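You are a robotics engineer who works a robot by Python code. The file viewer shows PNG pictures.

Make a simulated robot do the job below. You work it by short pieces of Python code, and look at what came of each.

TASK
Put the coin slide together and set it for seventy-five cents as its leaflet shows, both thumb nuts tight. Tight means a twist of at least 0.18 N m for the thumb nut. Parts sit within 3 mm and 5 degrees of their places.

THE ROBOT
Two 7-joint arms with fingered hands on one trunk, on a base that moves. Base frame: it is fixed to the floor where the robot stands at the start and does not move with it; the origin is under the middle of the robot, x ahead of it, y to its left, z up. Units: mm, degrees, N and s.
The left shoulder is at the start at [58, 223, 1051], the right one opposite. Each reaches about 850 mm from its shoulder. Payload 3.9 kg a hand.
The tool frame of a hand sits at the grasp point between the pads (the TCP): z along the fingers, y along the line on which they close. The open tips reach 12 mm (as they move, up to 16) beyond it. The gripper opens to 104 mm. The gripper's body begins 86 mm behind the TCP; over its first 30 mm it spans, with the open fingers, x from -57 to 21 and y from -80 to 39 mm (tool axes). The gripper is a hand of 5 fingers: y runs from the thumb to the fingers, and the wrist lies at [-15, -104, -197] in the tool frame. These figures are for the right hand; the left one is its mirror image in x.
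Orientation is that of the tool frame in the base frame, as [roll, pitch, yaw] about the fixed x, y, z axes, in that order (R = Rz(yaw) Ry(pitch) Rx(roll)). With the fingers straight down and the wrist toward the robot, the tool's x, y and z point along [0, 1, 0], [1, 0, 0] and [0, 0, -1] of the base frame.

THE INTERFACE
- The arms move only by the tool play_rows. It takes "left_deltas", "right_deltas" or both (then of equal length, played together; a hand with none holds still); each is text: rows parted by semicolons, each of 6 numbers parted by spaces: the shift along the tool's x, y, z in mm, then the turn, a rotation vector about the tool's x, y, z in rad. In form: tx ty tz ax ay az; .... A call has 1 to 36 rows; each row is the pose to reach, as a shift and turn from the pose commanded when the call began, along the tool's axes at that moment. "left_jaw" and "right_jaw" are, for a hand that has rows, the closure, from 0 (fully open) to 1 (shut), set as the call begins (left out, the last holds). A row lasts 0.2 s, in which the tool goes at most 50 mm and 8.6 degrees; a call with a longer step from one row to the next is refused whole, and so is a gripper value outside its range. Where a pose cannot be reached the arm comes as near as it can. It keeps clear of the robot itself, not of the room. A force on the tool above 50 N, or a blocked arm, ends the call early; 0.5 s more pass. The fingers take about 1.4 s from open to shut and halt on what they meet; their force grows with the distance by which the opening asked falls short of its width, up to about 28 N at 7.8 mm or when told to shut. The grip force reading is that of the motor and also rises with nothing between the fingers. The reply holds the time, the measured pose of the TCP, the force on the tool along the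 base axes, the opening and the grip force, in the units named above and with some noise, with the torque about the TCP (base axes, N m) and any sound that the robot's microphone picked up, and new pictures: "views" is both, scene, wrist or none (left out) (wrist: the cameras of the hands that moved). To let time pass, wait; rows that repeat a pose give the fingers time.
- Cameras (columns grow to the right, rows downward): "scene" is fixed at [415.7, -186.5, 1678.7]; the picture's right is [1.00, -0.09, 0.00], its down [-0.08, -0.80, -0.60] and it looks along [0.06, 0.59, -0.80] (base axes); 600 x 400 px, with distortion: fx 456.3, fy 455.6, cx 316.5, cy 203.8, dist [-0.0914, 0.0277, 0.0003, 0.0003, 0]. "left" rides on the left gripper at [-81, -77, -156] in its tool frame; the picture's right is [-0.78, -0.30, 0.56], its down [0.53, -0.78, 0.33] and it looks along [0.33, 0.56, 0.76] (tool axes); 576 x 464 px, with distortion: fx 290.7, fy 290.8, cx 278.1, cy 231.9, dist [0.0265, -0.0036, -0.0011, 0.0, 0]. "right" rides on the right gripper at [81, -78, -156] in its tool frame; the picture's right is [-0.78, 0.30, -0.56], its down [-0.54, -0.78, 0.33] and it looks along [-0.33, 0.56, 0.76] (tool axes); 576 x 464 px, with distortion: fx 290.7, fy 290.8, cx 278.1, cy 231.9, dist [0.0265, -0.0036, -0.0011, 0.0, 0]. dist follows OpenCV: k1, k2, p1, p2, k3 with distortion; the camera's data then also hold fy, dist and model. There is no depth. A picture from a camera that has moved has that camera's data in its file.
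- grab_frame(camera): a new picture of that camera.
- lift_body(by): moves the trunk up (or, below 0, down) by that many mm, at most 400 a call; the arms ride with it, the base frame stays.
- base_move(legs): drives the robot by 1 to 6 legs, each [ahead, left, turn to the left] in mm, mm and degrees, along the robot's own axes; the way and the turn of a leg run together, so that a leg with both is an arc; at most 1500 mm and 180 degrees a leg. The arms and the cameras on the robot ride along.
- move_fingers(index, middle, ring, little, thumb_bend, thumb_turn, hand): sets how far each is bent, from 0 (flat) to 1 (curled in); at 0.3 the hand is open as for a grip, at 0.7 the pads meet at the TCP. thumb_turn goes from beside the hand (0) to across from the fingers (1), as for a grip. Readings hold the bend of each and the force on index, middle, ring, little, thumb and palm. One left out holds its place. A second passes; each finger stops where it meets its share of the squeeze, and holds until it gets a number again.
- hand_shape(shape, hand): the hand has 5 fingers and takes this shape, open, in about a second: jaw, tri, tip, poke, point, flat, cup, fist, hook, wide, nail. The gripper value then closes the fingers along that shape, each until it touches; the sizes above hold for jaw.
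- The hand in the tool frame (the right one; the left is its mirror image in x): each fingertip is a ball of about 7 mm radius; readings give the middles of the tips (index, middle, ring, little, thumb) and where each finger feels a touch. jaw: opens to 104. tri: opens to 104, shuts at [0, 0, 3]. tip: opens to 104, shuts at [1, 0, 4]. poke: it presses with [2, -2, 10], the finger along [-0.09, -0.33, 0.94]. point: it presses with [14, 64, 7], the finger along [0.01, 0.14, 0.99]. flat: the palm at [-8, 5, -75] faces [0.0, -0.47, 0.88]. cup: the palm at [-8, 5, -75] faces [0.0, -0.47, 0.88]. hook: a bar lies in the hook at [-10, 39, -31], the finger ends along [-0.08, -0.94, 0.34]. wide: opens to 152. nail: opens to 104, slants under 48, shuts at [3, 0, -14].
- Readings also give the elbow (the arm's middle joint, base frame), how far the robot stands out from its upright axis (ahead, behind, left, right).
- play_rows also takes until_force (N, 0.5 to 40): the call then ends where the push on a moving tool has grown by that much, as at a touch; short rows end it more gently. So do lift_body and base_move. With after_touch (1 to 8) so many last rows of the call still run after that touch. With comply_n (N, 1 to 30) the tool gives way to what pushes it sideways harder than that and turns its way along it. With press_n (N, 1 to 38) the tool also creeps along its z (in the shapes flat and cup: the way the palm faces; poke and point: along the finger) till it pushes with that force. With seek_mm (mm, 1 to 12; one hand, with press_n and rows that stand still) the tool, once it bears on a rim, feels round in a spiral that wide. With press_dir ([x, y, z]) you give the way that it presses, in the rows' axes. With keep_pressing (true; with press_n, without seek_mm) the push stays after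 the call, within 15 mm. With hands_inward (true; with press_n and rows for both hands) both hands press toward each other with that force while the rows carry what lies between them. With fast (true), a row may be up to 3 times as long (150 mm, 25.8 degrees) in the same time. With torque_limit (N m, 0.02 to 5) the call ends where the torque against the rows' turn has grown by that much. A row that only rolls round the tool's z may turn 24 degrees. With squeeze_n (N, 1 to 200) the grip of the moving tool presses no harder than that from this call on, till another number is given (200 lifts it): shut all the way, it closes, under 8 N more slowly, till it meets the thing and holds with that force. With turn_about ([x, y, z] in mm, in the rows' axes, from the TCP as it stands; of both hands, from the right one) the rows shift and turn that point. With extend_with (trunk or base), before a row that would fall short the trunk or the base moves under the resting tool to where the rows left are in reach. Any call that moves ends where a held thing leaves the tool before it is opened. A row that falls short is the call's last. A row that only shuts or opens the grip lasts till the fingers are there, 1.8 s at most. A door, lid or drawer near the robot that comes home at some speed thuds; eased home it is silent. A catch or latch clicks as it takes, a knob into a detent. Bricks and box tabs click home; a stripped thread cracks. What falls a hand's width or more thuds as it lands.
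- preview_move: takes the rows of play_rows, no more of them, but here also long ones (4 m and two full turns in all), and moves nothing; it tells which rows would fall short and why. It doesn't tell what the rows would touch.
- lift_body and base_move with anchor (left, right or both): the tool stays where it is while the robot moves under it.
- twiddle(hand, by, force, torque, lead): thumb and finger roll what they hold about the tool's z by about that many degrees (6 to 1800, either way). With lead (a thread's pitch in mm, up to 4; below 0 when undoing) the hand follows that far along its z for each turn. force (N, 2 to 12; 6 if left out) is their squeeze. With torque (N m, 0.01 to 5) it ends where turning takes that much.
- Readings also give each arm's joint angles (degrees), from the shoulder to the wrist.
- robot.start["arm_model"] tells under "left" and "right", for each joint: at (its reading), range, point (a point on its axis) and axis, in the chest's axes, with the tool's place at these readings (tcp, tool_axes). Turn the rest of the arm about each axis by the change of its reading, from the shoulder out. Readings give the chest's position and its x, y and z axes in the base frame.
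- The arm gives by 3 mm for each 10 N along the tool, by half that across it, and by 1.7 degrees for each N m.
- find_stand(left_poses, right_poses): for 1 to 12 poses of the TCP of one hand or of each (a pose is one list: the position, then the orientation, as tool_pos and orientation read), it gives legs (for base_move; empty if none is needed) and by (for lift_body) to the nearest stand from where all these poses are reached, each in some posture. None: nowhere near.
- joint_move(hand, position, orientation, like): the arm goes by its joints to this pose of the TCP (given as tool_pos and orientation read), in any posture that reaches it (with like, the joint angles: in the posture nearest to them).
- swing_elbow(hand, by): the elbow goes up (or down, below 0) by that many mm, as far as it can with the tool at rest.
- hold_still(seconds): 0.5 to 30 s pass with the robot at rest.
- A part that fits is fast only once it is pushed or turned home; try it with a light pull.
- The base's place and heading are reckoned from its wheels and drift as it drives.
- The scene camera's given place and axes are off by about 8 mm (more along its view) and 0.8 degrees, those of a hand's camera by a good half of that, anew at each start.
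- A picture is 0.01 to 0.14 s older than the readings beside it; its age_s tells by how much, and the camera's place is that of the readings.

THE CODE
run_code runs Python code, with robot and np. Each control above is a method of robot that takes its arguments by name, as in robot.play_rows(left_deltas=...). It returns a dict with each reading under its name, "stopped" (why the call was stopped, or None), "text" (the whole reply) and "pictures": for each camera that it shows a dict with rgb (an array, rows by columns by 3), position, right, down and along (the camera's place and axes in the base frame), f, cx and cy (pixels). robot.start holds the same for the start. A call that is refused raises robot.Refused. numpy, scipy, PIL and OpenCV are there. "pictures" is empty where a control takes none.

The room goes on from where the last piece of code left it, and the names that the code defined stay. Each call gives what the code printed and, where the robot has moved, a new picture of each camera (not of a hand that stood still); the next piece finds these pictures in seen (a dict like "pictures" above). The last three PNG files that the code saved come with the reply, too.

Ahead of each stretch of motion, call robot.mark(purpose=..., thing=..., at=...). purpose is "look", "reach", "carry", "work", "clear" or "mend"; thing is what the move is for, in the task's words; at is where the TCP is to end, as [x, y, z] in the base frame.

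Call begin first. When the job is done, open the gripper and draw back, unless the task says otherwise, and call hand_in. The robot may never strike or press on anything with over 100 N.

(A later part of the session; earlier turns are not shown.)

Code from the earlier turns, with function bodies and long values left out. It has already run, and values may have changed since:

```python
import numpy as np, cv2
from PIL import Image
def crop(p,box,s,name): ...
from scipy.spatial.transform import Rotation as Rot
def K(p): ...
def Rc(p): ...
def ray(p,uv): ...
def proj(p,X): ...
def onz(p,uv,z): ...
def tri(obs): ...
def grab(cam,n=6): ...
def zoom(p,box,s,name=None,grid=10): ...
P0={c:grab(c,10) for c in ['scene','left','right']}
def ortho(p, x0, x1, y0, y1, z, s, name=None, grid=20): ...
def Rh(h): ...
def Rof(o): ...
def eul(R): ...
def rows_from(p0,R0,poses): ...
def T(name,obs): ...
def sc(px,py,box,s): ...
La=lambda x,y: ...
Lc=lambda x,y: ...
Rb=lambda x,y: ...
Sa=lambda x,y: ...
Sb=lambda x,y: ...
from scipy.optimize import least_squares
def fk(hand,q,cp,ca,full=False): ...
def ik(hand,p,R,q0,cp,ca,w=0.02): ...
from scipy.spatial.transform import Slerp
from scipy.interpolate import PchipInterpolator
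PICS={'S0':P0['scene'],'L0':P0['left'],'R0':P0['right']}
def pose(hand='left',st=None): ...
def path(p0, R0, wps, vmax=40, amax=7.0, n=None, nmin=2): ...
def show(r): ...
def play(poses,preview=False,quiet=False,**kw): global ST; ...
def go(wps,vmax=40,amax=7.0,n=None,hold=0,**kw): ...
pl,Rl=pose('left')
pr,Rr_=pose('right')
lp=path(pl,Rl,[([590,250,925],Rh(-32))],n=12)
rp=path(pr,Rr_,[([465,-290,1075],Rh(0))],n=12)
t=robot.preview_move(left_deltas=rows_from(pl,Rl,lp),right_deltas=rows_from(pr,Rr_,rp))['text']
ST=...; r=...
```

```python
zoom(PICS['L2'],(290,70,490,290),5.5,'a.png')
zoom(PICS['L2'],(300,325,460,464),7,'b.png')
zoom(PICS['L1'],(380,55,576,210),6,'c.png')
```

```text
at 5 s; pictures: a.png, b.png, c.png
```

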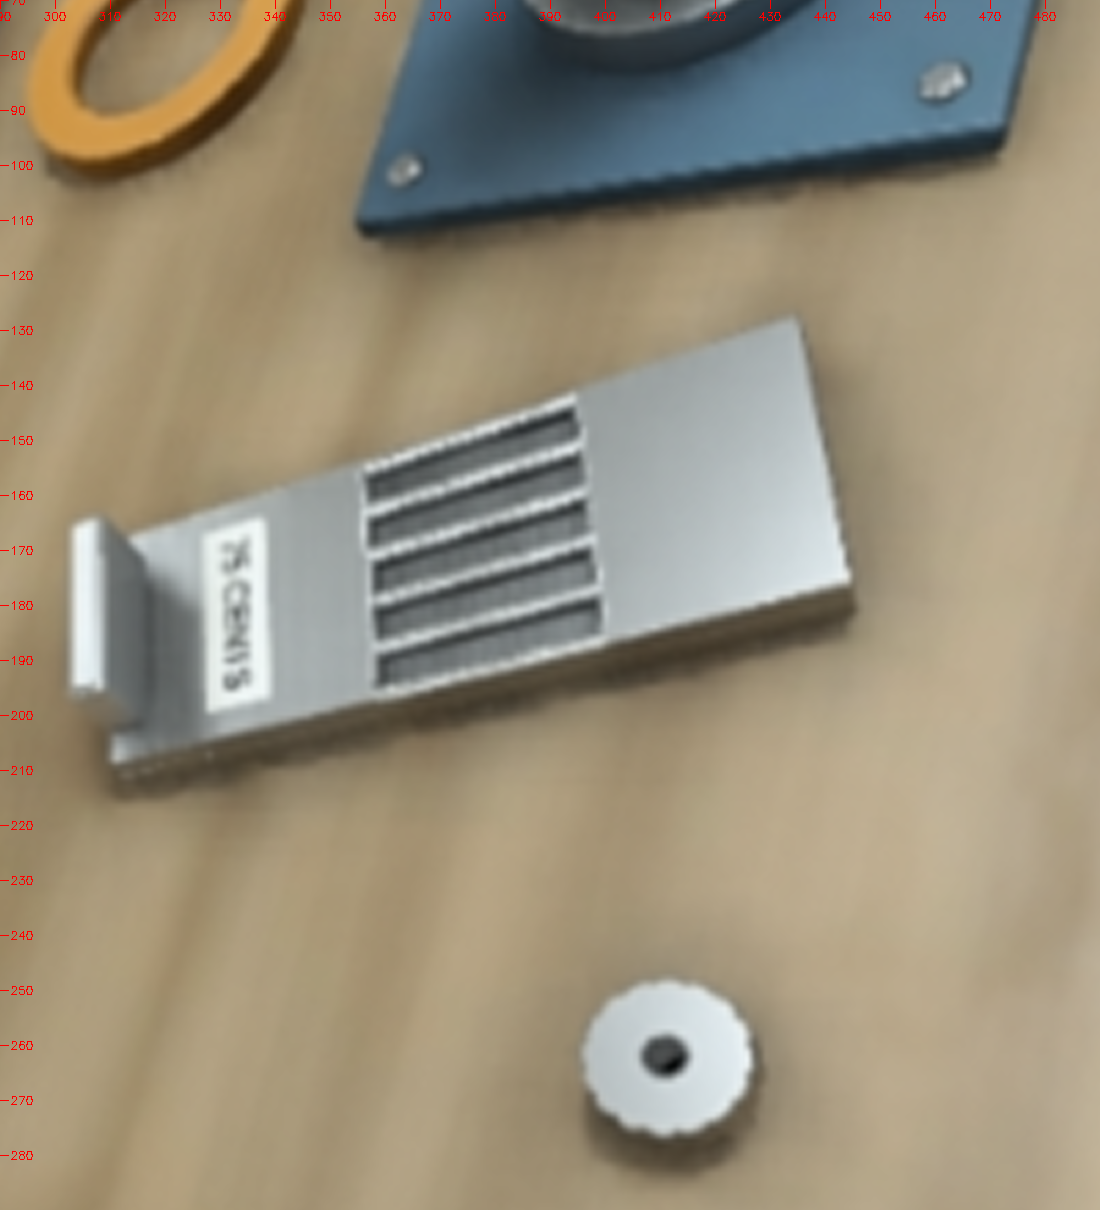

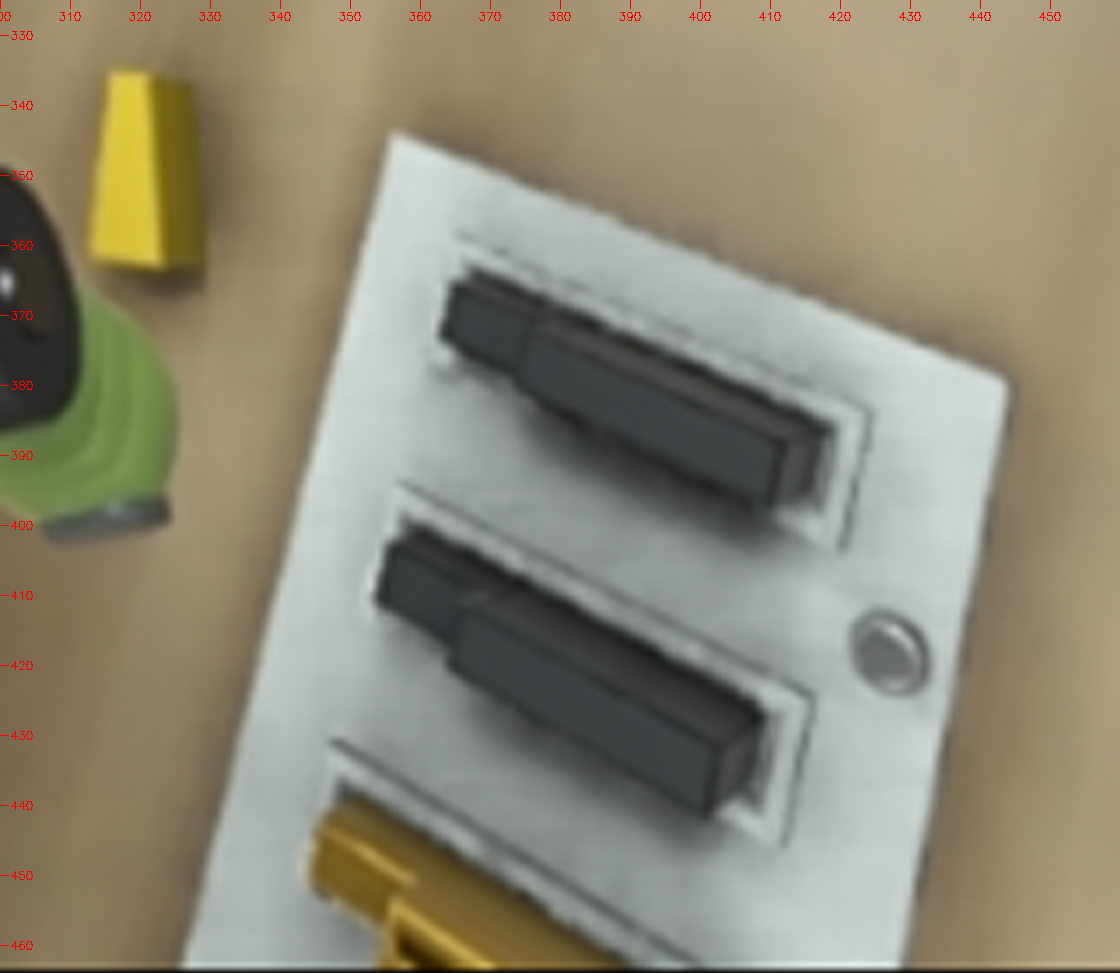

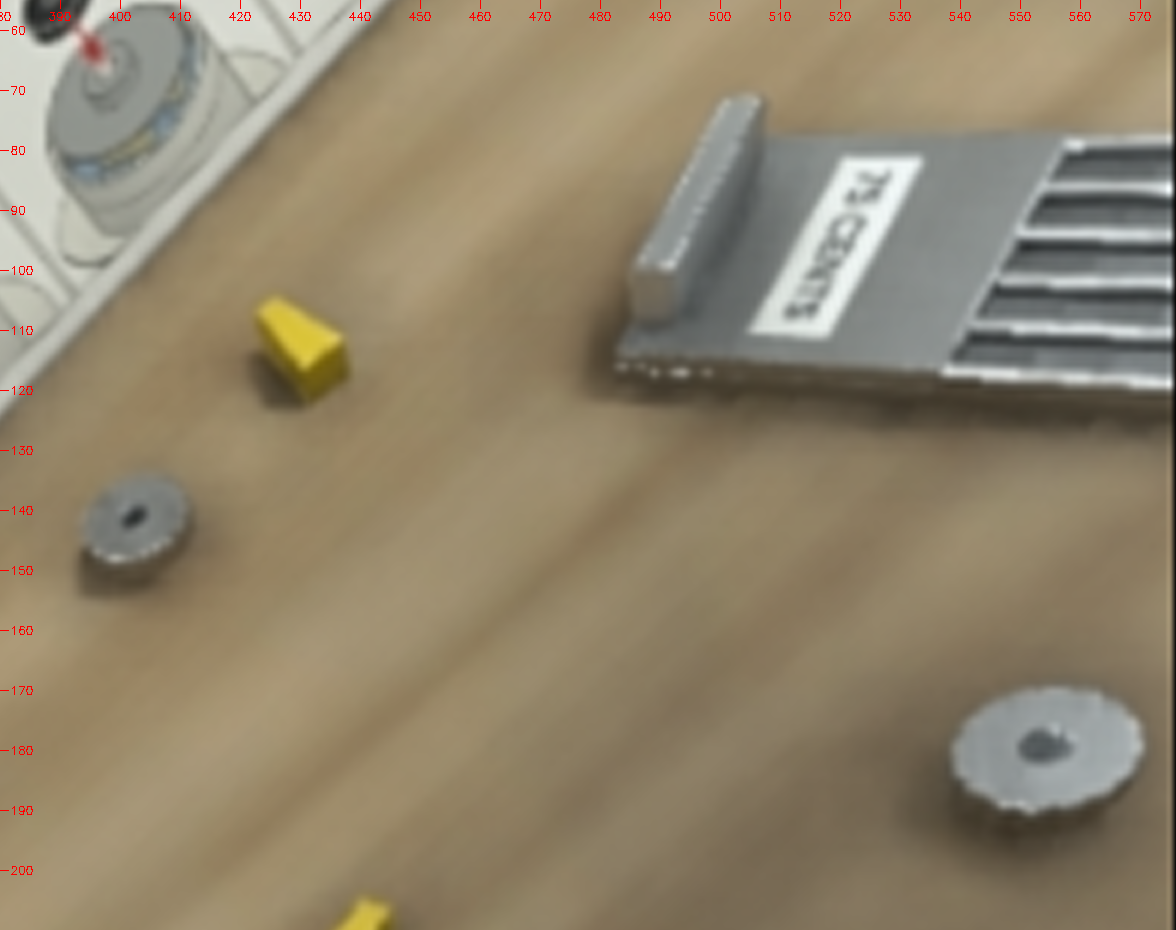

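```python
OBS={}
def ob(pic,box,s,**pts):
    for k,(x,y) in pts.items(): OBS[(pic,k)]=(box[0]+x/s,box[1]+y/s)
ob('L0',(230,150),5,hsNL=(321,717),hsNR=(519,517),hsFR=(286,262),hpNL=(323,753),hpNR=(560,518),hpFR=(291,236),barR=(395,879),rkFL=(587,442),rkNL=(751,601),rkNR=(1169,205),rkFR=(955,81),rsL=(672,383),rsR=(1060,276))
ob('L0',(350,20),5,nutF=(101,426),nutN=(686,530),slTL=(1005,277),slTR=(1105,86),lbA=(519,263),lbB=(637,135),lbC=(563,263),lbD=(591,137))
ob('R0',(0,80),5,nutF=(676,131),nutN=(638,642),slTL=(917,768),slTR=(1081,770),lbA=(902,447),lbB=(1028,498),rkNR=(236,671),rkFR=(346,455),rsR=(90,605))
ob('S0',(260,130),7,hsNL=(403,327),hsNR=(505,530),hsFR=(907,406),hsFL=(788,215),hpNL=(378,316),hpFL=(802,197),barR=(237,346),barL=(128,191),rkFL=(547,598),rkNL=(345,663),rkFR=(736,981),rsL=(565,678),rsR=(500,961))
ob('S0',(340,235),7,nutF=(687,189),slTL=(298,803),slTR=(442,958),lbA=(602,556),lbB=(690,701),lbC=(569,590),lbD=(719,666))
ob('L1',(255,190),4.5,hsNL=(282,764),hsNR=(495,569),hsFR=(228,257),hsFL=(64,427),hpNL=(286,805),hpNR=(538,572),hpFR=(235,230),hpFL=(44,427),barR=(374,968),barL=(203,1185),rkFL=(568,496),rkNL=(762,698),rkNR=(1226,303),rkFR=(965,135),rsL=(657,439),rsR=(1101,371))
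ob('L1',(380,55),6,nutF=(135,517),nutN=(1046,747),lbA=(748,333),lbB=(924,157),lbC=(829,338),lbD=(842,156))
ob('R1',(50,120),4.5,nutF=(196,113),nutN=(122,680),slTL=(432,780),slTR=(616,760),lbA=(433,432),lbB=(571,473),lbC=(434,472),lbD=(569,434))
ob('L2',(290,70),5.5,nutN=(665,1057),slTL=(851,579),slTR=(796,316),lbA=(208,712),lbB=(265,517),lbC=(271,696),lbD=(203,536))
ob('L2',(300,325),7,rkFR=(393,132),rkNR=(1009,379),rsR=(889,653))
OBS[('L2','nutF')]=(249.5,264.0)
ZG={'hs':'hs','hp':'hp','ba':'bar','rk':'rk','rs':'rs','nu':'nut','sl':'sl','lb':'sl'}
PRE={'S0','L0','R0'}
def corr(p,m,e=None,odo=None):
    q=dict(p); R=Rc(p); pos=np.array(p['position'],float)
    if e is not None: m=m+e
    pos=pos+R.T@m[:3]; R=Rot.from_rotvec(np.radians(m[3:])).as_matrix()@R
    if odo is not None:
        Z=Rot.from_rotvec([0,0,np.radians(odo[2])]).as_matrix(); pos=Z@pos+[odo[0],odo[1],0]; R=R@Z.T
    q['position']=pos;q['right'],q['down'],q['along']=R; return q
CAL={}
def BA(verbose=True,sp=0.4,sa=0.12,extra=None):
    pics=sorted({a for a,b in OBS}); pts=sorted({b for a,b in OBS})
    zg=lambda n: ZG.get(n,ZG.get(n[:2],n))
    zs=sorted({zg(n) for n in pts})
    x0=[0.]*21+[0.]*6*len(pics)
    for n in pts:
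        a=[k for k in OBS if k[1]==n][0]; x0+=list(onz(PICS[a[0]],[OBS[a]],810)[0,:2])
    x0+=[810.]*len(zs)
    o1=21+6*len(pics);o2=o1+2*len(pts)
    by={p:[n for n in pts if (p,n) in OBS] for p in pics}
    def unpack(x):
        M={'S':x[0:6],'L':x[6:12],'R':x[12:18]}
        C={p:corr(PICS[p],M[p[0]],x[21+6*i:27+6*i] if p[0]!='S' else None,x[18:21] if (p in PRE and p[0]!='S') else None) for i,p in enumerate(pics)}
        X={n:np.array([x[o1+2*i],x[o1+2*i+1],x[o2+zs.index(zg(n))]]) for i,n in enumerate(pts)}
        return M,C,X
    def f(x):
        M,C,X=unpack(x); r=[]
        for p in pics:
            r.append(((proj(C[p],[X[n] for n in by[p]])-[OBS[(p,n)] for n in by[p]])/0.3).ravel())
        r+=[x[0:3]/[6,6,10],x[3:6]/0.6,x[6:9]/3.,x[9:12]/0.35,x[12:15]/3.,x[15:18]/0.35,x[18:21]/[2,2,0.2]]
        r.append((x[21:o1].reshape(-1,6)/[sp,sp,sp,sa,sa,sa]).ravel())
        if extra: r.append(extra(M,C,X))
        return np.concatenate(r)
    s=least_squares(f,np.array(x0),loss='soft_l1',f_scale=2)
    M,C,X=unpack(s.x); cov=np.linalg.inv(s.jac.T@s.jac); sd=np.sqrt(np.diag(cov))
    CAL.update(M=M,C=C,X=X)
    if verbose:
        for k,o in zip('SLR',(0,6,12)): print(k,np.round(M[k],2),'sd',np.round(sd[o:o+6],2))
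        print('odo',np.round(s.x[18:21],2))
        for i,p in enumerate(pics):
            e=proj(C[p],[X[n] for n in by[p]])-[OBS[(p,n)] for n in by[p]]
            print(p,'rms %.2f'%np.sqrt((e**2).mean()),np.round(s.x[21+6*i:27+6*i],2),[(n,np.round(v,1)) for n,v in zip(by[p],e) if np.abs(v).max()>0.8])
        for n in pts: print(n,np.round(X[n],1))
        print({z:round(float(sd[o2+i]),2) for i,z in enumerate(zs)})
BA()
```

```text
S [-1.03 -2.83  8.83  0.37 -0.3  -0.05] sd [3.79 3.95 3.71 0.22 0.23 0.22]
L [-0.55 -0.8  -3.71 -0.17 -0.09  0.18] sd [1.96 1.83 2.7  0.2  0.17 0.19]
R [-0.35 -1.03  4.96  0.09  0.07  0.12] sd [2.2  2.06 2.55 0.22 0.25 0.22]
odo [0.4  0.37 0.05]
L0 rms 0.31 [ 0.02 -0.08  0.01  0.02 -0.04  0.04] [('lbC', array([0.9, 0.3])), ('lbD', array([-1.3,  0.2]))]
L1 rms 0.12 [-0.1   0.08 -0.07  0.01 -0.02 -0.06] []
L2 rms 0.17 [ 0.07 -0.01  0.01 -0.06  0.05  0.03] []
R0 rms 0.25 [-0.01 -0.04 -0.13 -0.01  0.03 -0.02] []
R1 rms 0.27 [ 0.    0.02  0.2   0.02 -0.02  0.04] []
S0 rms 0.28 [-0. -0. -0. -0.  0. -0.] []
barL [398.8 607.1 809.9]
barR [432.8 530.8 809.9]
hpFL [643.5 587.  803.3]
hpFR [672.9 480.1 803.3]
hpNL [482.4 542.9 803.3]
hpNR [511.7 435.9 803.3]
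hsFL [637.3 577.2 805.1]
hsFR [662.8 486.1 805.1]
hsNL [492.9 538.1 805.1]
hsNR [517.8 447.  805.1]
lbA [672.7 154.2 811.9]
lbB [686.1 109.8 811.9]
lbC [660.9 146.4 811.9]
lbD [698.  117.6 811.9]
nutF [725.4 268.5 814.5]
nutN [558.7 180.3 814.5]
rkFL [527.7 416.5 805.5]
rkFR [567.3 269.5 805.5]
rkNL [457.7 397.  805.5]
rkNR [498.4 250.6 805.5]
rsL [529.8 384.6 807.2]
rsR [495.8 282.2 807.2]
slTL [572.2  93.7 811.9]
slTR [604.1  47.6 811.9]
{'bar': 4.25, 'hp': 4.14, 'hs': 3.94, 'nut': 3.62, 'rk': 3.66, 'rs': 3.66, 'sl': 3.58}
at 5 s; pictures: none, as the robot has not moved
```

```python
C=CAL['C'];X=CAL['X']
hc=onz(C['L2'],[(310,209)],811.9)[0]; print(hc, np.linalg.norm(hc-X['slTL']), np.degrees(np.arctan2(*(hc-X['slTL'])[1::-1])))
ax=np.radians(34.4);u_=np.array([np.cos(ax),np.sin(ax),0])
Ls=np.linalg.norm(hc-X['slTL'])
g=(X['slTL']+X['slTR'])/2+u_*(Ls/2+7); print(g)
tgt=[g[0],g[1],855]
go([([g[0]-3,g[1]+8,885],Rh(-54)),(tgt,Rh(-55.6))],preview=True)
robot.mark(purpose="reach",thing="coin slide",at=[float(v) for v in tgt])
ST=robot.hand_shape(shape='tri',hand='left')
r=go([([g[0]-3,g[1]+8,885],Rh(-54)),(tgt,Rh(-55.6))],vmax=30,hold=1,left_jaw=0.26)
PICS['L3']=grab('left',8)
def cam(name):
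    return CAL['C'][name] if name in CAL['C'] else corr(PICS[name],CAL['M'][name[0]])
def tips_overlay(name,st,box,s,fn):
    p=cam(name); im=zoom(PICS[name],box,s)
    p0,R0=pose('left',st)
    for t in st['left_fingertips']:
        Xw=p0+R0@np.array(t); d=Xw-p['position']; d/=np.linalg.norm(d)
        a=np.cross(d,[1,0,0]);a/=np.linalg.norm(a);b=np.cross(d,a)
        th=np.linspace(0,2*np.pi,40); uv=proj(p,Xw+7*(np.outer(np.cos(th),a)+np.outer(np.sin(th),b)))
        cv2.polylines(im,[np.int32(((uv-box[:2])*s)*16)],True,(255,0,255),1,cv2.LINE_AA,4)
    Image.fromarray(im).save(fn)
STS={'L3':ST}
tips_overlay('L3',ST,(200,150,460,400),4.5,'a.png')
```

```text
[688.1523768  172.60593562 811.9       ] 140.27942601343923 34.23479434320094
[651.77593909 114.22115571 811.93252254]
every row is in reach
left fingertips at the last pose, as now bent (base frame): [[677.0, 63.0, 850.0], [692.0, 72.0, 849.0], [706.0, 81.0, 853.0], [717.0, 92.0, 872.0], [616.0, 163.0, 851.0]]
stopped: None
   time_s: 8.4
   left_tool_pos: [649.9, 115.6, 853.5]
   left_orientation: [179.8, 0.2, 34.4]
   left_wrist_force: [0.4, 0.2, -0.2]
   left_ft_torque: [-0.01, -0.02, -0.02]
   left_gripper_width: 74.5
   left_gripper_force: 0.0
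   left_shape: tri
   left_bend: [0.41, 0.4, 0.95, 0.96, 0.42, 0.99]
   left_finger forces: [0.0, 0.1, 0.0, 0.0, 0.0, 0.1]
   left_fingertips: [[-9.3, 45.6, 3.6], [9.4, 46.0, 3.7], [24.8, -7.7, -54.8], [35.9, -8.7, -61.8], [-0.1, -46.4, 2.8]]
   left_joint angles: [-51.9, 142.2, 49.6, 99.8, 117.7, -29.2, -11.3]
   left joints allow a turn about the tool's z of: [40.0, -10.0]
at 8 s; pictures: scene, left, a.png
```

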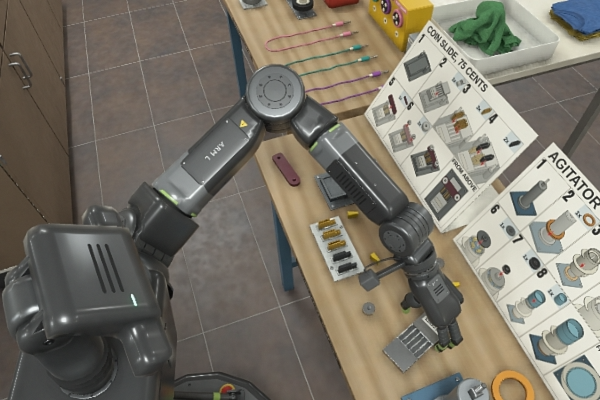

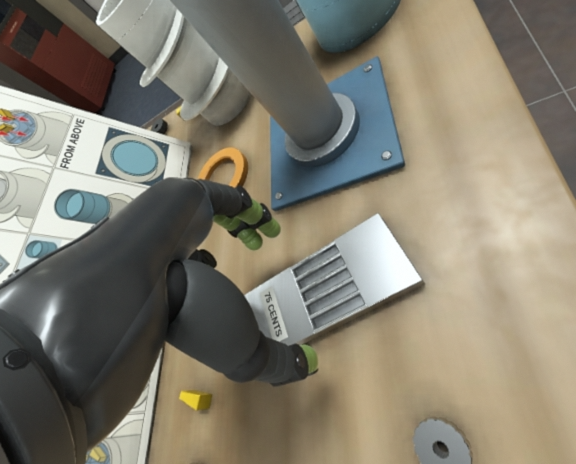

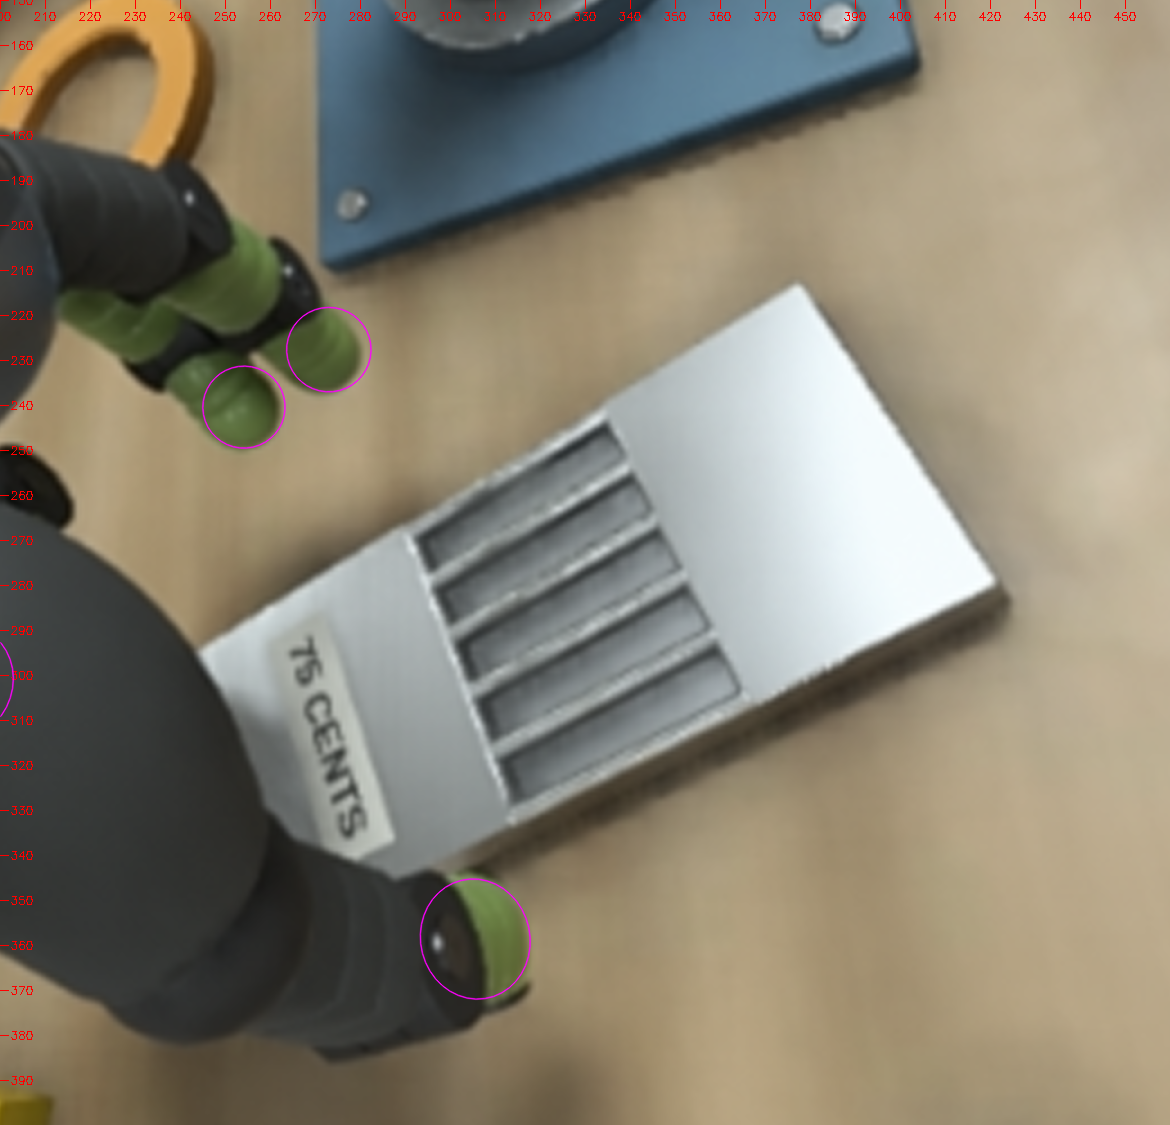

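```python
ob('L3',(200,150),4.5,slTL=(997,580),slTR=(800,282),bsA=(351,204),bsB=(836,20),lbC=(394,843))
ob('L2',(290,70),5.5,bsA=(404,170),bsB=(944,81))
ob('R1',(50,120),4.5,bsA=(788,566),bsB=(741,829))
ZG['bs']='bs'
TIPS=[('L3',0,(200+323/4.5,150+353/4.5)),('L3',1,(200+242/4.5,150+409/4.5)),('L3',4,(200+475/4.5,150+938/4.5))]
def extra(M,C,X):
    r=[]
    for n,i,uv in TIPS:
        p0,R0=pose('left',STS[n]); r+=list((proj(corr(PICS[n],M['L']),p0+R0@np.array(STS[n]['left_fingertips'][i]))[0]-uv)/1.2)
    return np.array(r)
BA(extra=extra)
def orthoR(p,c,hdg,ur,vr,z,s,name=None,grid=10):
    # picture up = +u (heading hdg), left = +v
    h=np.radians(hdg);U=np.array([np.cos(h),np.sin(h)]);V=np.array([-np.sin(h),np.cos(h)])
    H=int((ur[1]-ur[0])*s);W=int((vr[1]-vr[0])*s)
    us=ur[1]-np.arange(H)/s; vs=vr[1]-np.arange(W)/s
    UU,VV=np.meshgrid(us,vs,indexing='ij')
    XY=np.array(c[:2])+np.outer(UU.ravel(),U)+np.outer(VV.ravel(),V)
    uv=proj(p,np.c_[XY,np.full(len(XY),z)]).astype(np.float32)
    im=cv2.remap(p['rgb'],uv[:,0].reshape(H,W),uv[:,1].reshape(H,W),cv2.INTER_CUBIC)
    if grid:
        for x in range(int(np.ceil(ur[0]/grid)*grid),int(ur[1])+1,grid):
            r=int(round((ur[1]-x)*s)); cv2.line(im,(0,r),(8,r),(255,0,0),1); cv2.putText(im,str(x),(10,r+4),0,0.38,(255,0,0),1)
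            for y in range(int(np.ceil(vr[0]/grid)*grid),int(vr[1])+1,grid): cv2.circle(im,(int(round((vr[1]-y)*s)),r),1,(255,0,0),-1)
        for y in range(int(np.ceil(vr[0]/grid)*grid),int(vr[1])+1,grid):
            cc=int(round((vr[1]-y)*s)); cv2.line(im,(cc,0),(cc,8),(255,0,0),1); cv2.putText(im,str(y),(cc-8,20),0,0.38,(255,0,0),1)
    if name: Image.fromarray(im).save(name)
    return im
X=CAL['X']; zs_=X['slTL'][2]
slc=(X['slTL']+X['slTR'])/2+u_*70
print(slc)
Image.fromarray(np.hstack([orthoR(cam(n),slc,34.4+180,(-80,80),(-40,40),zs_,7) for n in ('L3','L2')])).save('a.png')
```

```text
S [-1.18 -2.74 12.24  0.36 -0.31 -0.02] sd [3.62 3.7  2.43 0.2  0.21 0.16]
L [-0.47 -1.11 -4.19 -0.2  -0.14  0.22] sd [0.67 0.86 1.61 0.17 0.13 0.14]
R [-0.68 -0.87  4.67  0.06  0.05  0.14] sd [1.82 1.67 1.57 0.19 0.23 0.19]
odo [1.01 0.27 0.06]
L0 rms 0.30 [ 0.04 -0.08  0.03  0.04 -0.05  0.04] [('lbD', array([-1.3,  0.2]))]
L1 rms 0.13 [-0.04  0.05 -0.01  0.03 -0.03 -0.06] []
L2 rms 0.19 [-0.17 -0.02 -0.31 -0.07  0.11  0.03] []
L3 rms 0.15 [ 0.17  0.01  0.23 -0.03 -0.03  0.02] []
R0 rms 0.24 [-0.01 -0.05 -0.11 -0.02  0.02 -0.02] []
R1 rms 0.26 [-0.    0.03  0.18  0.02 -0.02  0.03] []
S0 rms 0.28 [-0. -0.  0. -0. -0. -0.] []
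barL [398.9 604.9 811.9]
barR [432.7 529.  811.9]
bsA [701.4  23.9 811.1]
bsB [603.3  -3.2 811.1]
hpFL [642.3 584.8 805.6]
hpFR [671.6 478.5 805.6]
hpNL [482.1 541.  805.6]
hpNR [511.3 434.5 805.6]
hsFL [636.2 575.  807.4]
hsFR [661.5 484.4 807.4]
hsNL [492.5 536.1 807.4]
hsNR [517.3 445.6 807.4]
lbA [671.2 154.2 814.8]
lbB [684.5 110.1 814.8]
lbC [659.5 146.7 814.8]
lbD [696.3 117.8 814.8]
nutF [723.7 267.9 817.1]
nutN [558.  180.1 817.1]
rkFL [527.2 415.2 807.8]
rkFR [566.7 268.8 807.8]
rkNL [457.5 395.8 807.8]
rkNR [498.1 250.  807.8]
rsL [529.3 383.5 809.5]
rsR [495.5 281.5 809.5]
slTL [571.4  94.  814.8]
slTR [603.   48.2 814.8]
{'bar': 3.14, 'bs': 2.35, 'hp': 2.92, 'hs': 2.67, 'nut': 2.28, 'rk': 2.36, 'rs': 2.38, 'sl': 2.18}
[644.97080945 110.64532624 814.8229023 ]
at 8 s; pictures: a.png
```

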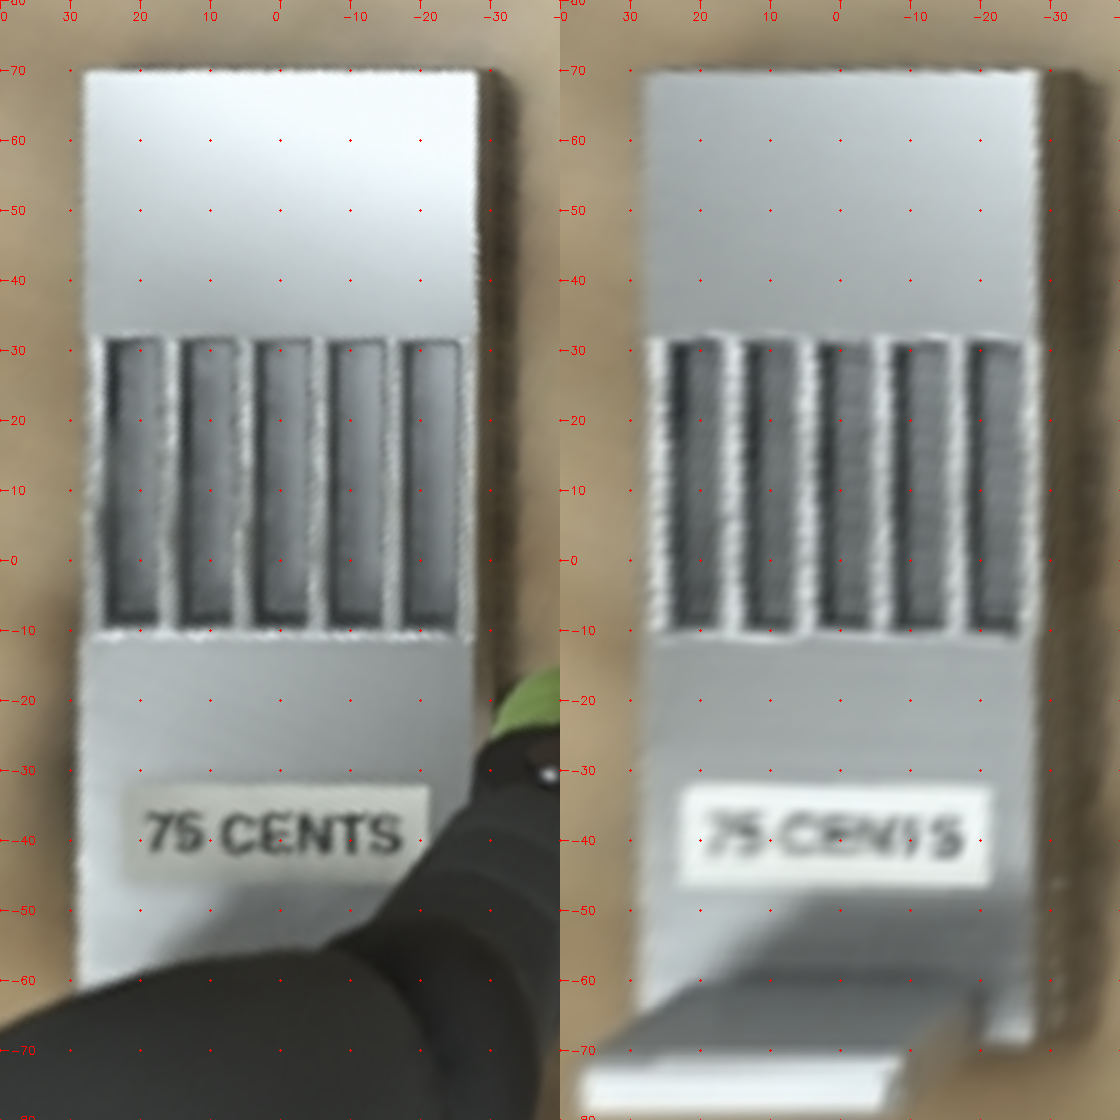

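```python
g=slc+7*u_
zsq=[848,840,832,826,822,820]+list(np.arange(819,809,-0.8))
p0,R0=pose()
ps=[(np.array([*(g[:2]+(p0[:2]-g[:2])*max(0,1-(i+1)/3)),z]),Rh(-55.7)) for i,z in enumerate(zsq)]
robot.mark(purpose="reach",thing="coin slide",at=[float(g[0]),float(g[1]),815.])
r=play(ps,until_force=2.0,views='wrist')
```

```text
stopped: stopped in row 18 (left hand): the force on the tool changed by as much as was asked; the commanded pose now lies on the row's line, as far along as the tool got
   time_s: 12.9
   left_tool_pos: [651.4, 112.7, 811.7]
   left_orientation: [-179.7, -0.1, 34.5]
   left_wrist_force: [0.2, -0.4, 0.8]
   left_ft_torque: [-0.01, -0.02, 0.01]
   left_gripper_width: 74.4
   left_gripper_force: 0.0
   left_shape: tri
   left_bend: [0.41, 0.4, 0.95, 0.96, 0.42, 0.99]
   left_finger forces: [0.0, 0.5, 0.0, 0.1, 0.0, 0.0]
   left_fingertips: [[-9.3, 45.6, 3.6], [8.1, 46.4, 3.9], [24.8, -7.7, -54.8], [35.9, -8.7, -61.8], [-0.1, -46.4, 2.8]]
   left_touch: [-, [12.2, 47.2, 11.8], -, -, -]
   left_joint angles: [-55.7, 144.3, 47.0, 99.1, 114.3, -24.0, -9.6]
   left joints allow a turn about the tool's z of: [30.0, 0.0]
   stopped in row 18 (left hand): the force on the tool changed by as much as was asked; the commanded pose now lies on the row's line, as far along as the tool got
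at 13 s; pictures: scene, left
```

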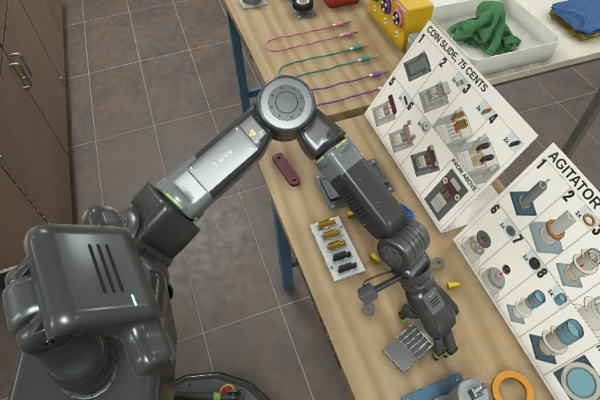

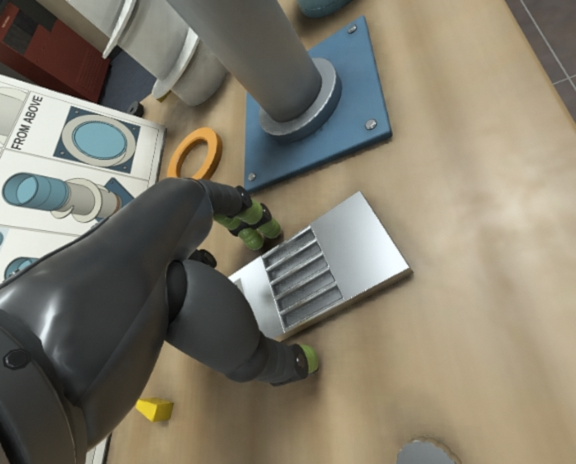

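```python
PICS['L4']=grab('left',8);STS['L4']=ST
print(PICS['L4']['position'],seen['left']['position'])
tips_overlay('L4',ST,(220,170,430,390),5,'a.png')
zoom(PICS['L4'],(230,100,430,300),5.5,'b.png')
```

```text
[539.7 129.4 967.8] [539.7 129.4 967.8]
at 13 s; pictures: a.png, b.png
```

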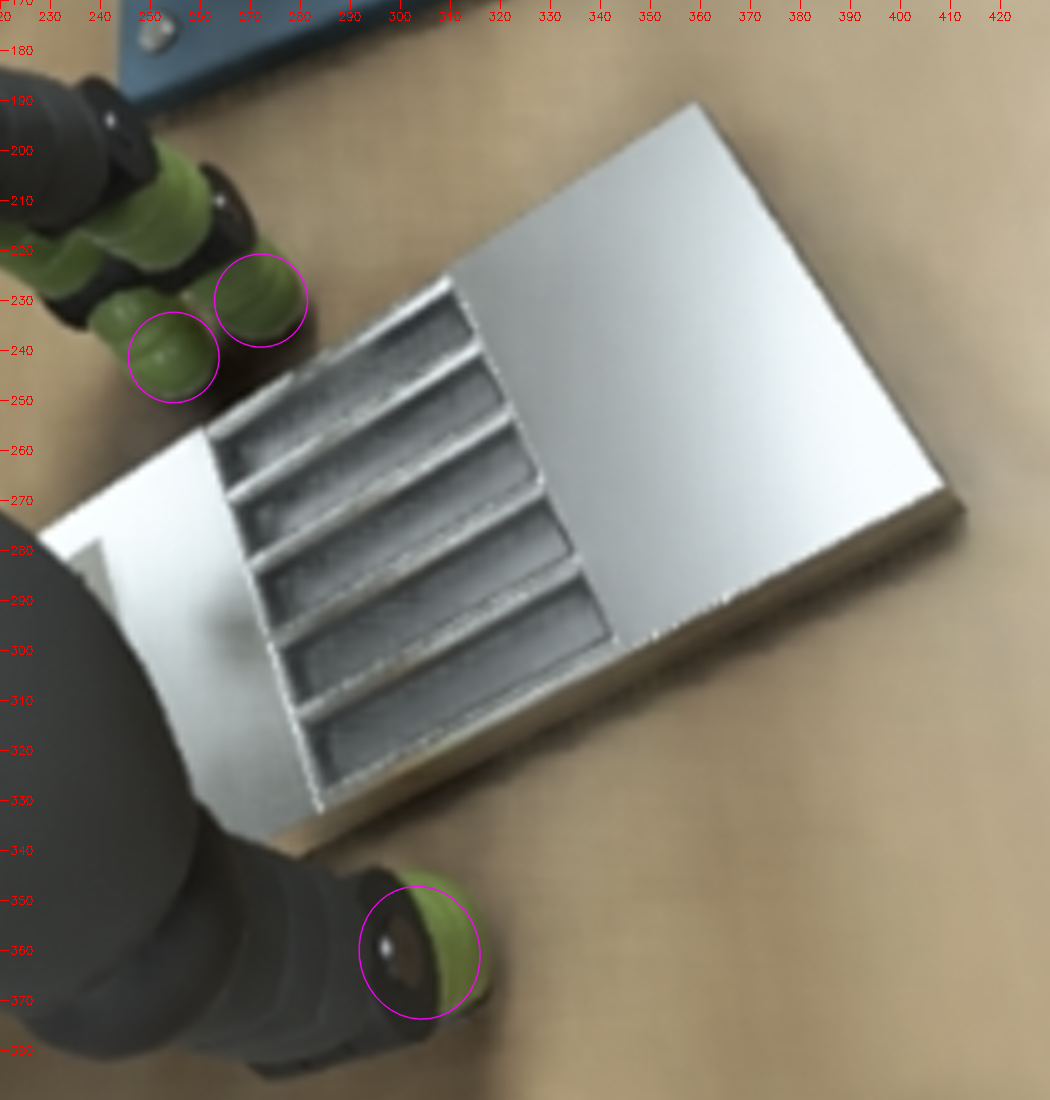

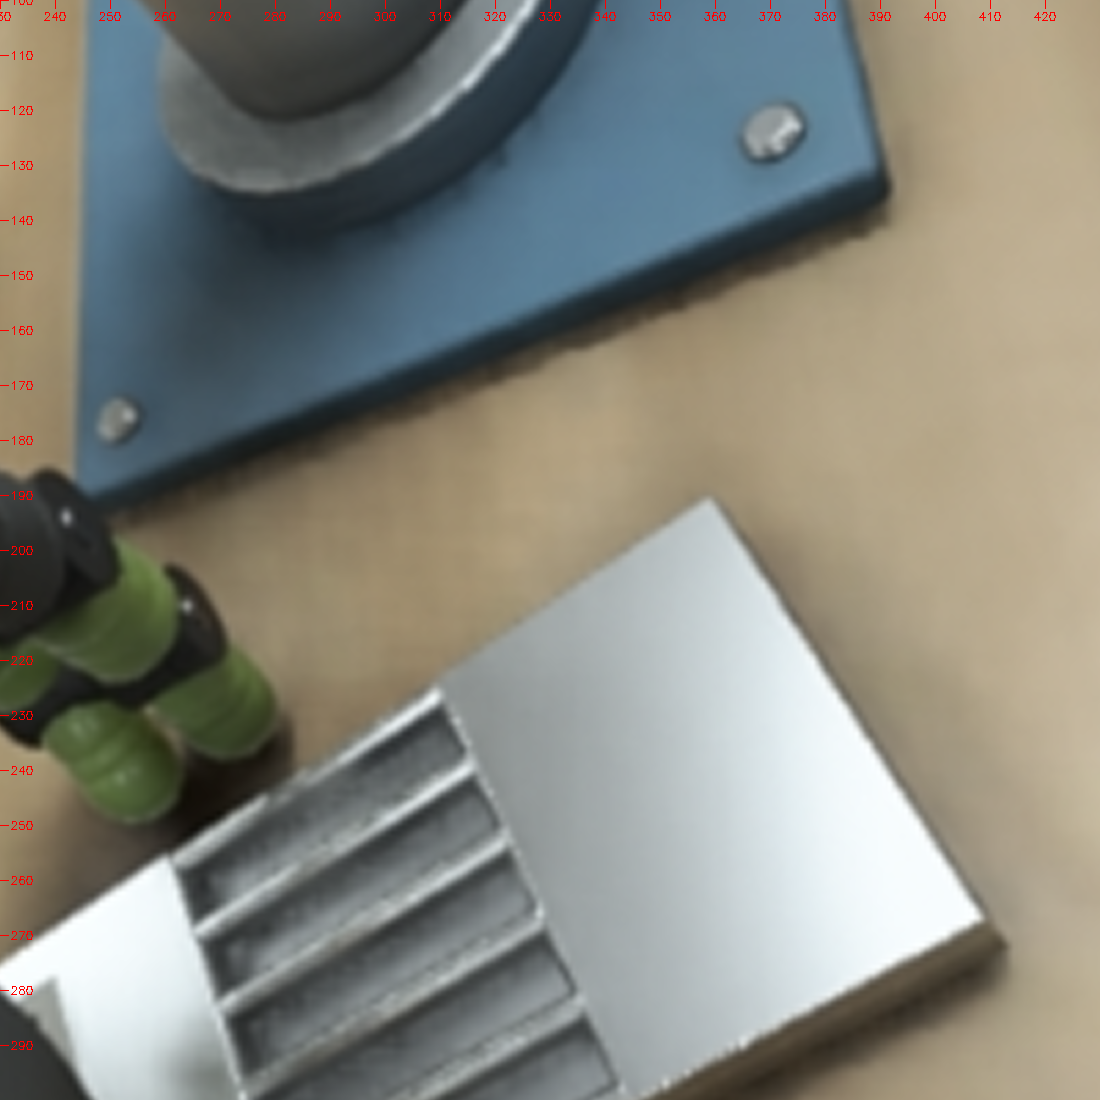

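```python
ob('L4',(220,170),5,slTL=(946,486),slTR=(696,100))
ob('L4',(230,100),5.5,bsA=(118,419),bsB=(772,130))
BOT=[('L4',(220+968/5,170+510/5)),('L3',(200+1012/4.5,150+603/4.5)),('L2',(290+856/5.5,70+613/5.5))]
def extra(M,C,X):
    r=[]
    for n,i,uv in TIPS:
        p0,R0=pose('left',STS[n]); r+=list((proj(corr(PICS[n],M['L']),p0+R0@np.array(STS[n]['left_fingertips'][i]))[0]-uv)/1.5)
    for n,uv in BOT: r+=list((proj(C[n],[*X['slTL'][:2],800.3])[0]-uv)/0.4)
    r.append((X['slTL'][2]-810.5)/1.0)
    return np.array(r)
BA(extra=extra)
X=CAL['X']; zs_=X['slTL'][2]
slc=(X['slTL']+X['slTR'])/2+u_*70
print(slc, pose()[1].T@(slc-pose()[0]))
Image.fromarray(np.hstack([orthoR(cam(n),slc,34.4+180,(-80,80),(-40,40),zs_,7) for n in ('L4','L3')])).save('a.png')
```

```text
S [-1.19 -3.24 11.11  0.46 -0.37 -0.08] sd [3.64 3.74 2.19 0.2  0.21 0.16]
L [-0.57 -0.05 -1.93 -0.34 -0.23  0.23] sd [0.72 0.75 0.82 0.16 0.13 0.14]
R [-1.11 -1.38  5.63  0.15 -0.04  0.15] sd [1.81 1.67 1.33 0.19 0.23 0.19]
odo [0.66 0.53 0.05]
L0 rms 0.31 [ 0.04 -0.06  0.05  0.04 -0.06  0.03] [('lbD', array([-1.3,  0.2]))]
L1 rms 0.13 [-0.07  0.04 -0.06  0.02 -0.03 -0.06] []
L2 rms 0.20 [-0.1  -0.08 -0.42 -0.1   0.07  0.05] []
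L3 rms 0.18 [ 0.25 -0.21  0.21 -0.1  -0.05  0.07] []
L4 rms 0.16 [-0.05  0.37  0.2   0.11  0.01 -0.05] []
R0 rms 0.23 [-0.02 -0.04 -0.11 -0.01  0.02 -0.02] []
R1 rms 0.23 [-0.    0.01  0.18  0.02 -0.03  0.03] []
S0 rms 0.28 [-0.  0.  0.  0.  0.  0.] []
barL [400.2 606.1 808.4]
barR [434.  530.1 808.4]
bsA [703.1  22.5 808.3]
bsB [604.5  -4.7 808.3]
hpFL [644.4 585.8 802. ]
hpFR [673.8 479.1 802. ]
hpNL [483.5 542.  802. ]
hpNR [512.7 435.3 802. ]
hsFL [638.2 576.  803.9]
hsFR [663.6 485.1 803.9]
hsNL [494.  537.2 803.9]
hsNR [518.8 446.3 803.9]
lbA [672.9 153.6 811.9]
lbB [686.2 109.2 811.9]
lbC [661.1 146.  811.9]
lbD [698.1 117.  811.9]
nutF [725.8 267.7 813.9]
nutN [559.3 179.8 813.9]
rkFL [528.6 415.8 804.5]
rkFR [568.1 268.9 804.5]
rkNL [458.6 396.4 804.5]
rkNR [499.2 250.1 804.5]
rsL [530.7 384.  806.1]
rsR [496.6 281.7 806.1]
slTL [572.6  93.4 811.9]
slTR [604.4  46.9 811.9]
{'bar': 2.28, 'bs': 1.13, 'hp': 1.89, 'hs': 1.47, 'nut': 0.82, 'rk': 0.98, 'rs': 1.07, 'sl': 0.52}
[646.24245166 109.71079458 811.87921564] [-5.94325341 -0.45877148 -0.18718931]
at 13 s; pictures: a.png
```

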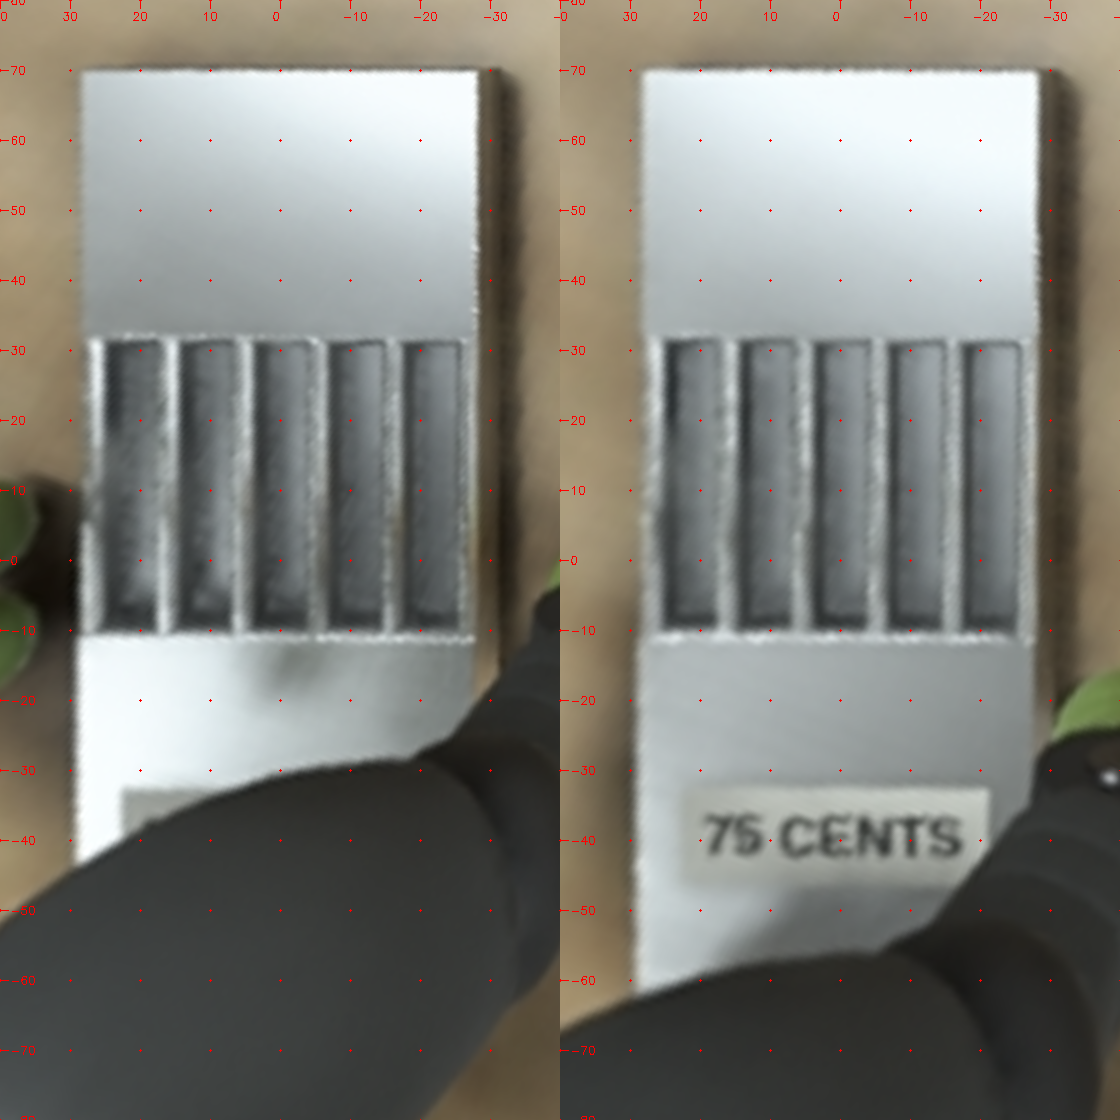

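```python
robot.mark(purpose="reach",thing="coin slide",at=[651.4,112.7,813.2])
r=robot.play_rows(left_deltas="0 0 -1.5 0 0 0; "*5+"0 0 -1.5 0 0 0",left_jaw=1.0,squeeze_n=20);ST=r;show(r)
```

```text
stopped: None
   time_s: 14.7
   left_tool_pos: [651.0, 113.1, 813.1]
   left_orientation: [-179.8, -0.2, 34.5]
   left_wrist_force: [-0.3, -0.1, -0.3]
   left_mean force: [-0.02, 0.01, 0.19]
   left_ft_torque: [0.02, 0.05, -0.01]
   left_gripper_width: 48.7
   left_gripper_force: 20.1
   left_shape: tri
   left_bend: [0.51, 0.51, 0.98, 1.0, 0.54, 1.0]
   left_finger forces: [10.6, 9.0, 0.0, 0.1, 20.2, 0.0]
   left_fingertips: [[-9.1, 31.8, 3.6], [8.6, 33.1, 4.1], [25.1, -6.9, -59.9], [35.7, -7.8, -67.7], [0.6, -34.9, 2.0]]
   left_touch: [[-8.6, 27.9, 4.1], [9.5, 28.4, 4.2], -, -, [0.0, -28.9, 3.0]]
   left_joint angles: [-55.6, 144.2, 47.1, 99.1, 114.4, -24.3, -9.8]
   left joints allow a turn about the tool's z of: [30.0, 0.0]
at 15 s; pictures: scene, left
```

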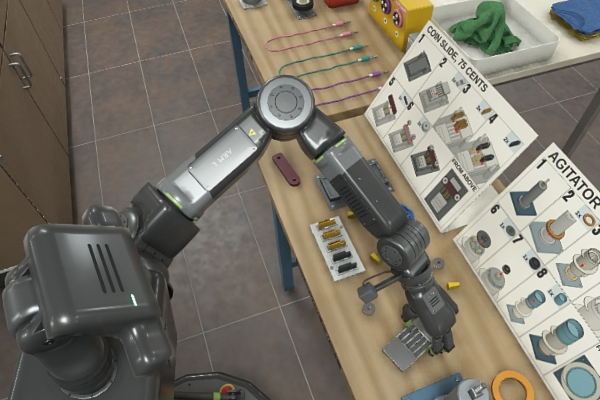

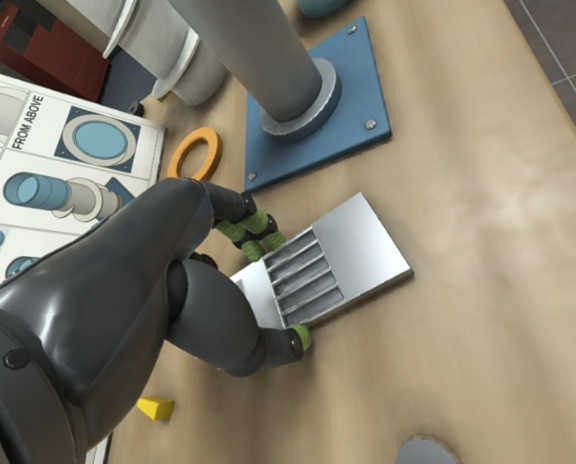

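```python
PICS['L5']=grab('left',8);STS['L5']=ST
hc=(X['hsFL']+X['hsFR']+X['hsNL']+X['hsNR'])/4
d=(X['hsFL']+X['hsFR']-X['hsNL']-X['hsNR']); hh=np.degrees(np.arctan2(d[1],d[0])); print(hc,hh)
for z,fn in ((810,'a.png'),(814,'b.png')):
    Image.fromarray(np.hstack([orthoR(cam(n),hc,hh,(-90,90),(-50,50),z,5) for n in ('L1','L0','S0')])).save(fn)
C=CAL['C']
L1a=lambda x,y:sc(x,y,(255,190),4.5)
for nm,a,b,c in [('rimNL',L1a(298,738),La(330,686),Sa(424,335)),('rimNR',L1a(456,594),La(482,540),Sa(490,482)),('studR',L1a(210,298),La(257,283),Sa(808,325)),('studL',L1a(44,472),La(99,453),Sa(705,155))]:
    Xw,e=tri([(C['L1'],a),(C['L0'],b),(C['S0'],c)]); print(nm,np.round(Xw,1),np.round(Rot.from_euler('z',-hh,degrees=True).apply(Xw-hc),1),e)
```

```text
[578.66504491 511.13717392 803.8991724 ] 15.022574526092933
rimNL [498.8 526.7 810.4] [-73.1  35.8   6.5] [array([-0.6, -0.3]), array([ 0.2, -0.1]), array([-0.3,  0.1])]
rimNR [514.5 458.4 813.7] [-75.6 -34.3   9.8] [array([0. , 0.4]), array([-0.1, -0.2]), array([0. , 0.1])]
studR [622.1 480.3 856.1] [ 33.9 -41.   52.2] [array([0. , 1.2]), array([-0.7, -0.9]), array([0. , 0.5])]
studL [600.2 560.2 855.4] [33.5 41.8 51.5] [array([0.2, 0.4]), array([-0.7, -0.3]), array([0. , 0.4])]
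at 15 s; pictures: a.png, b.png
```

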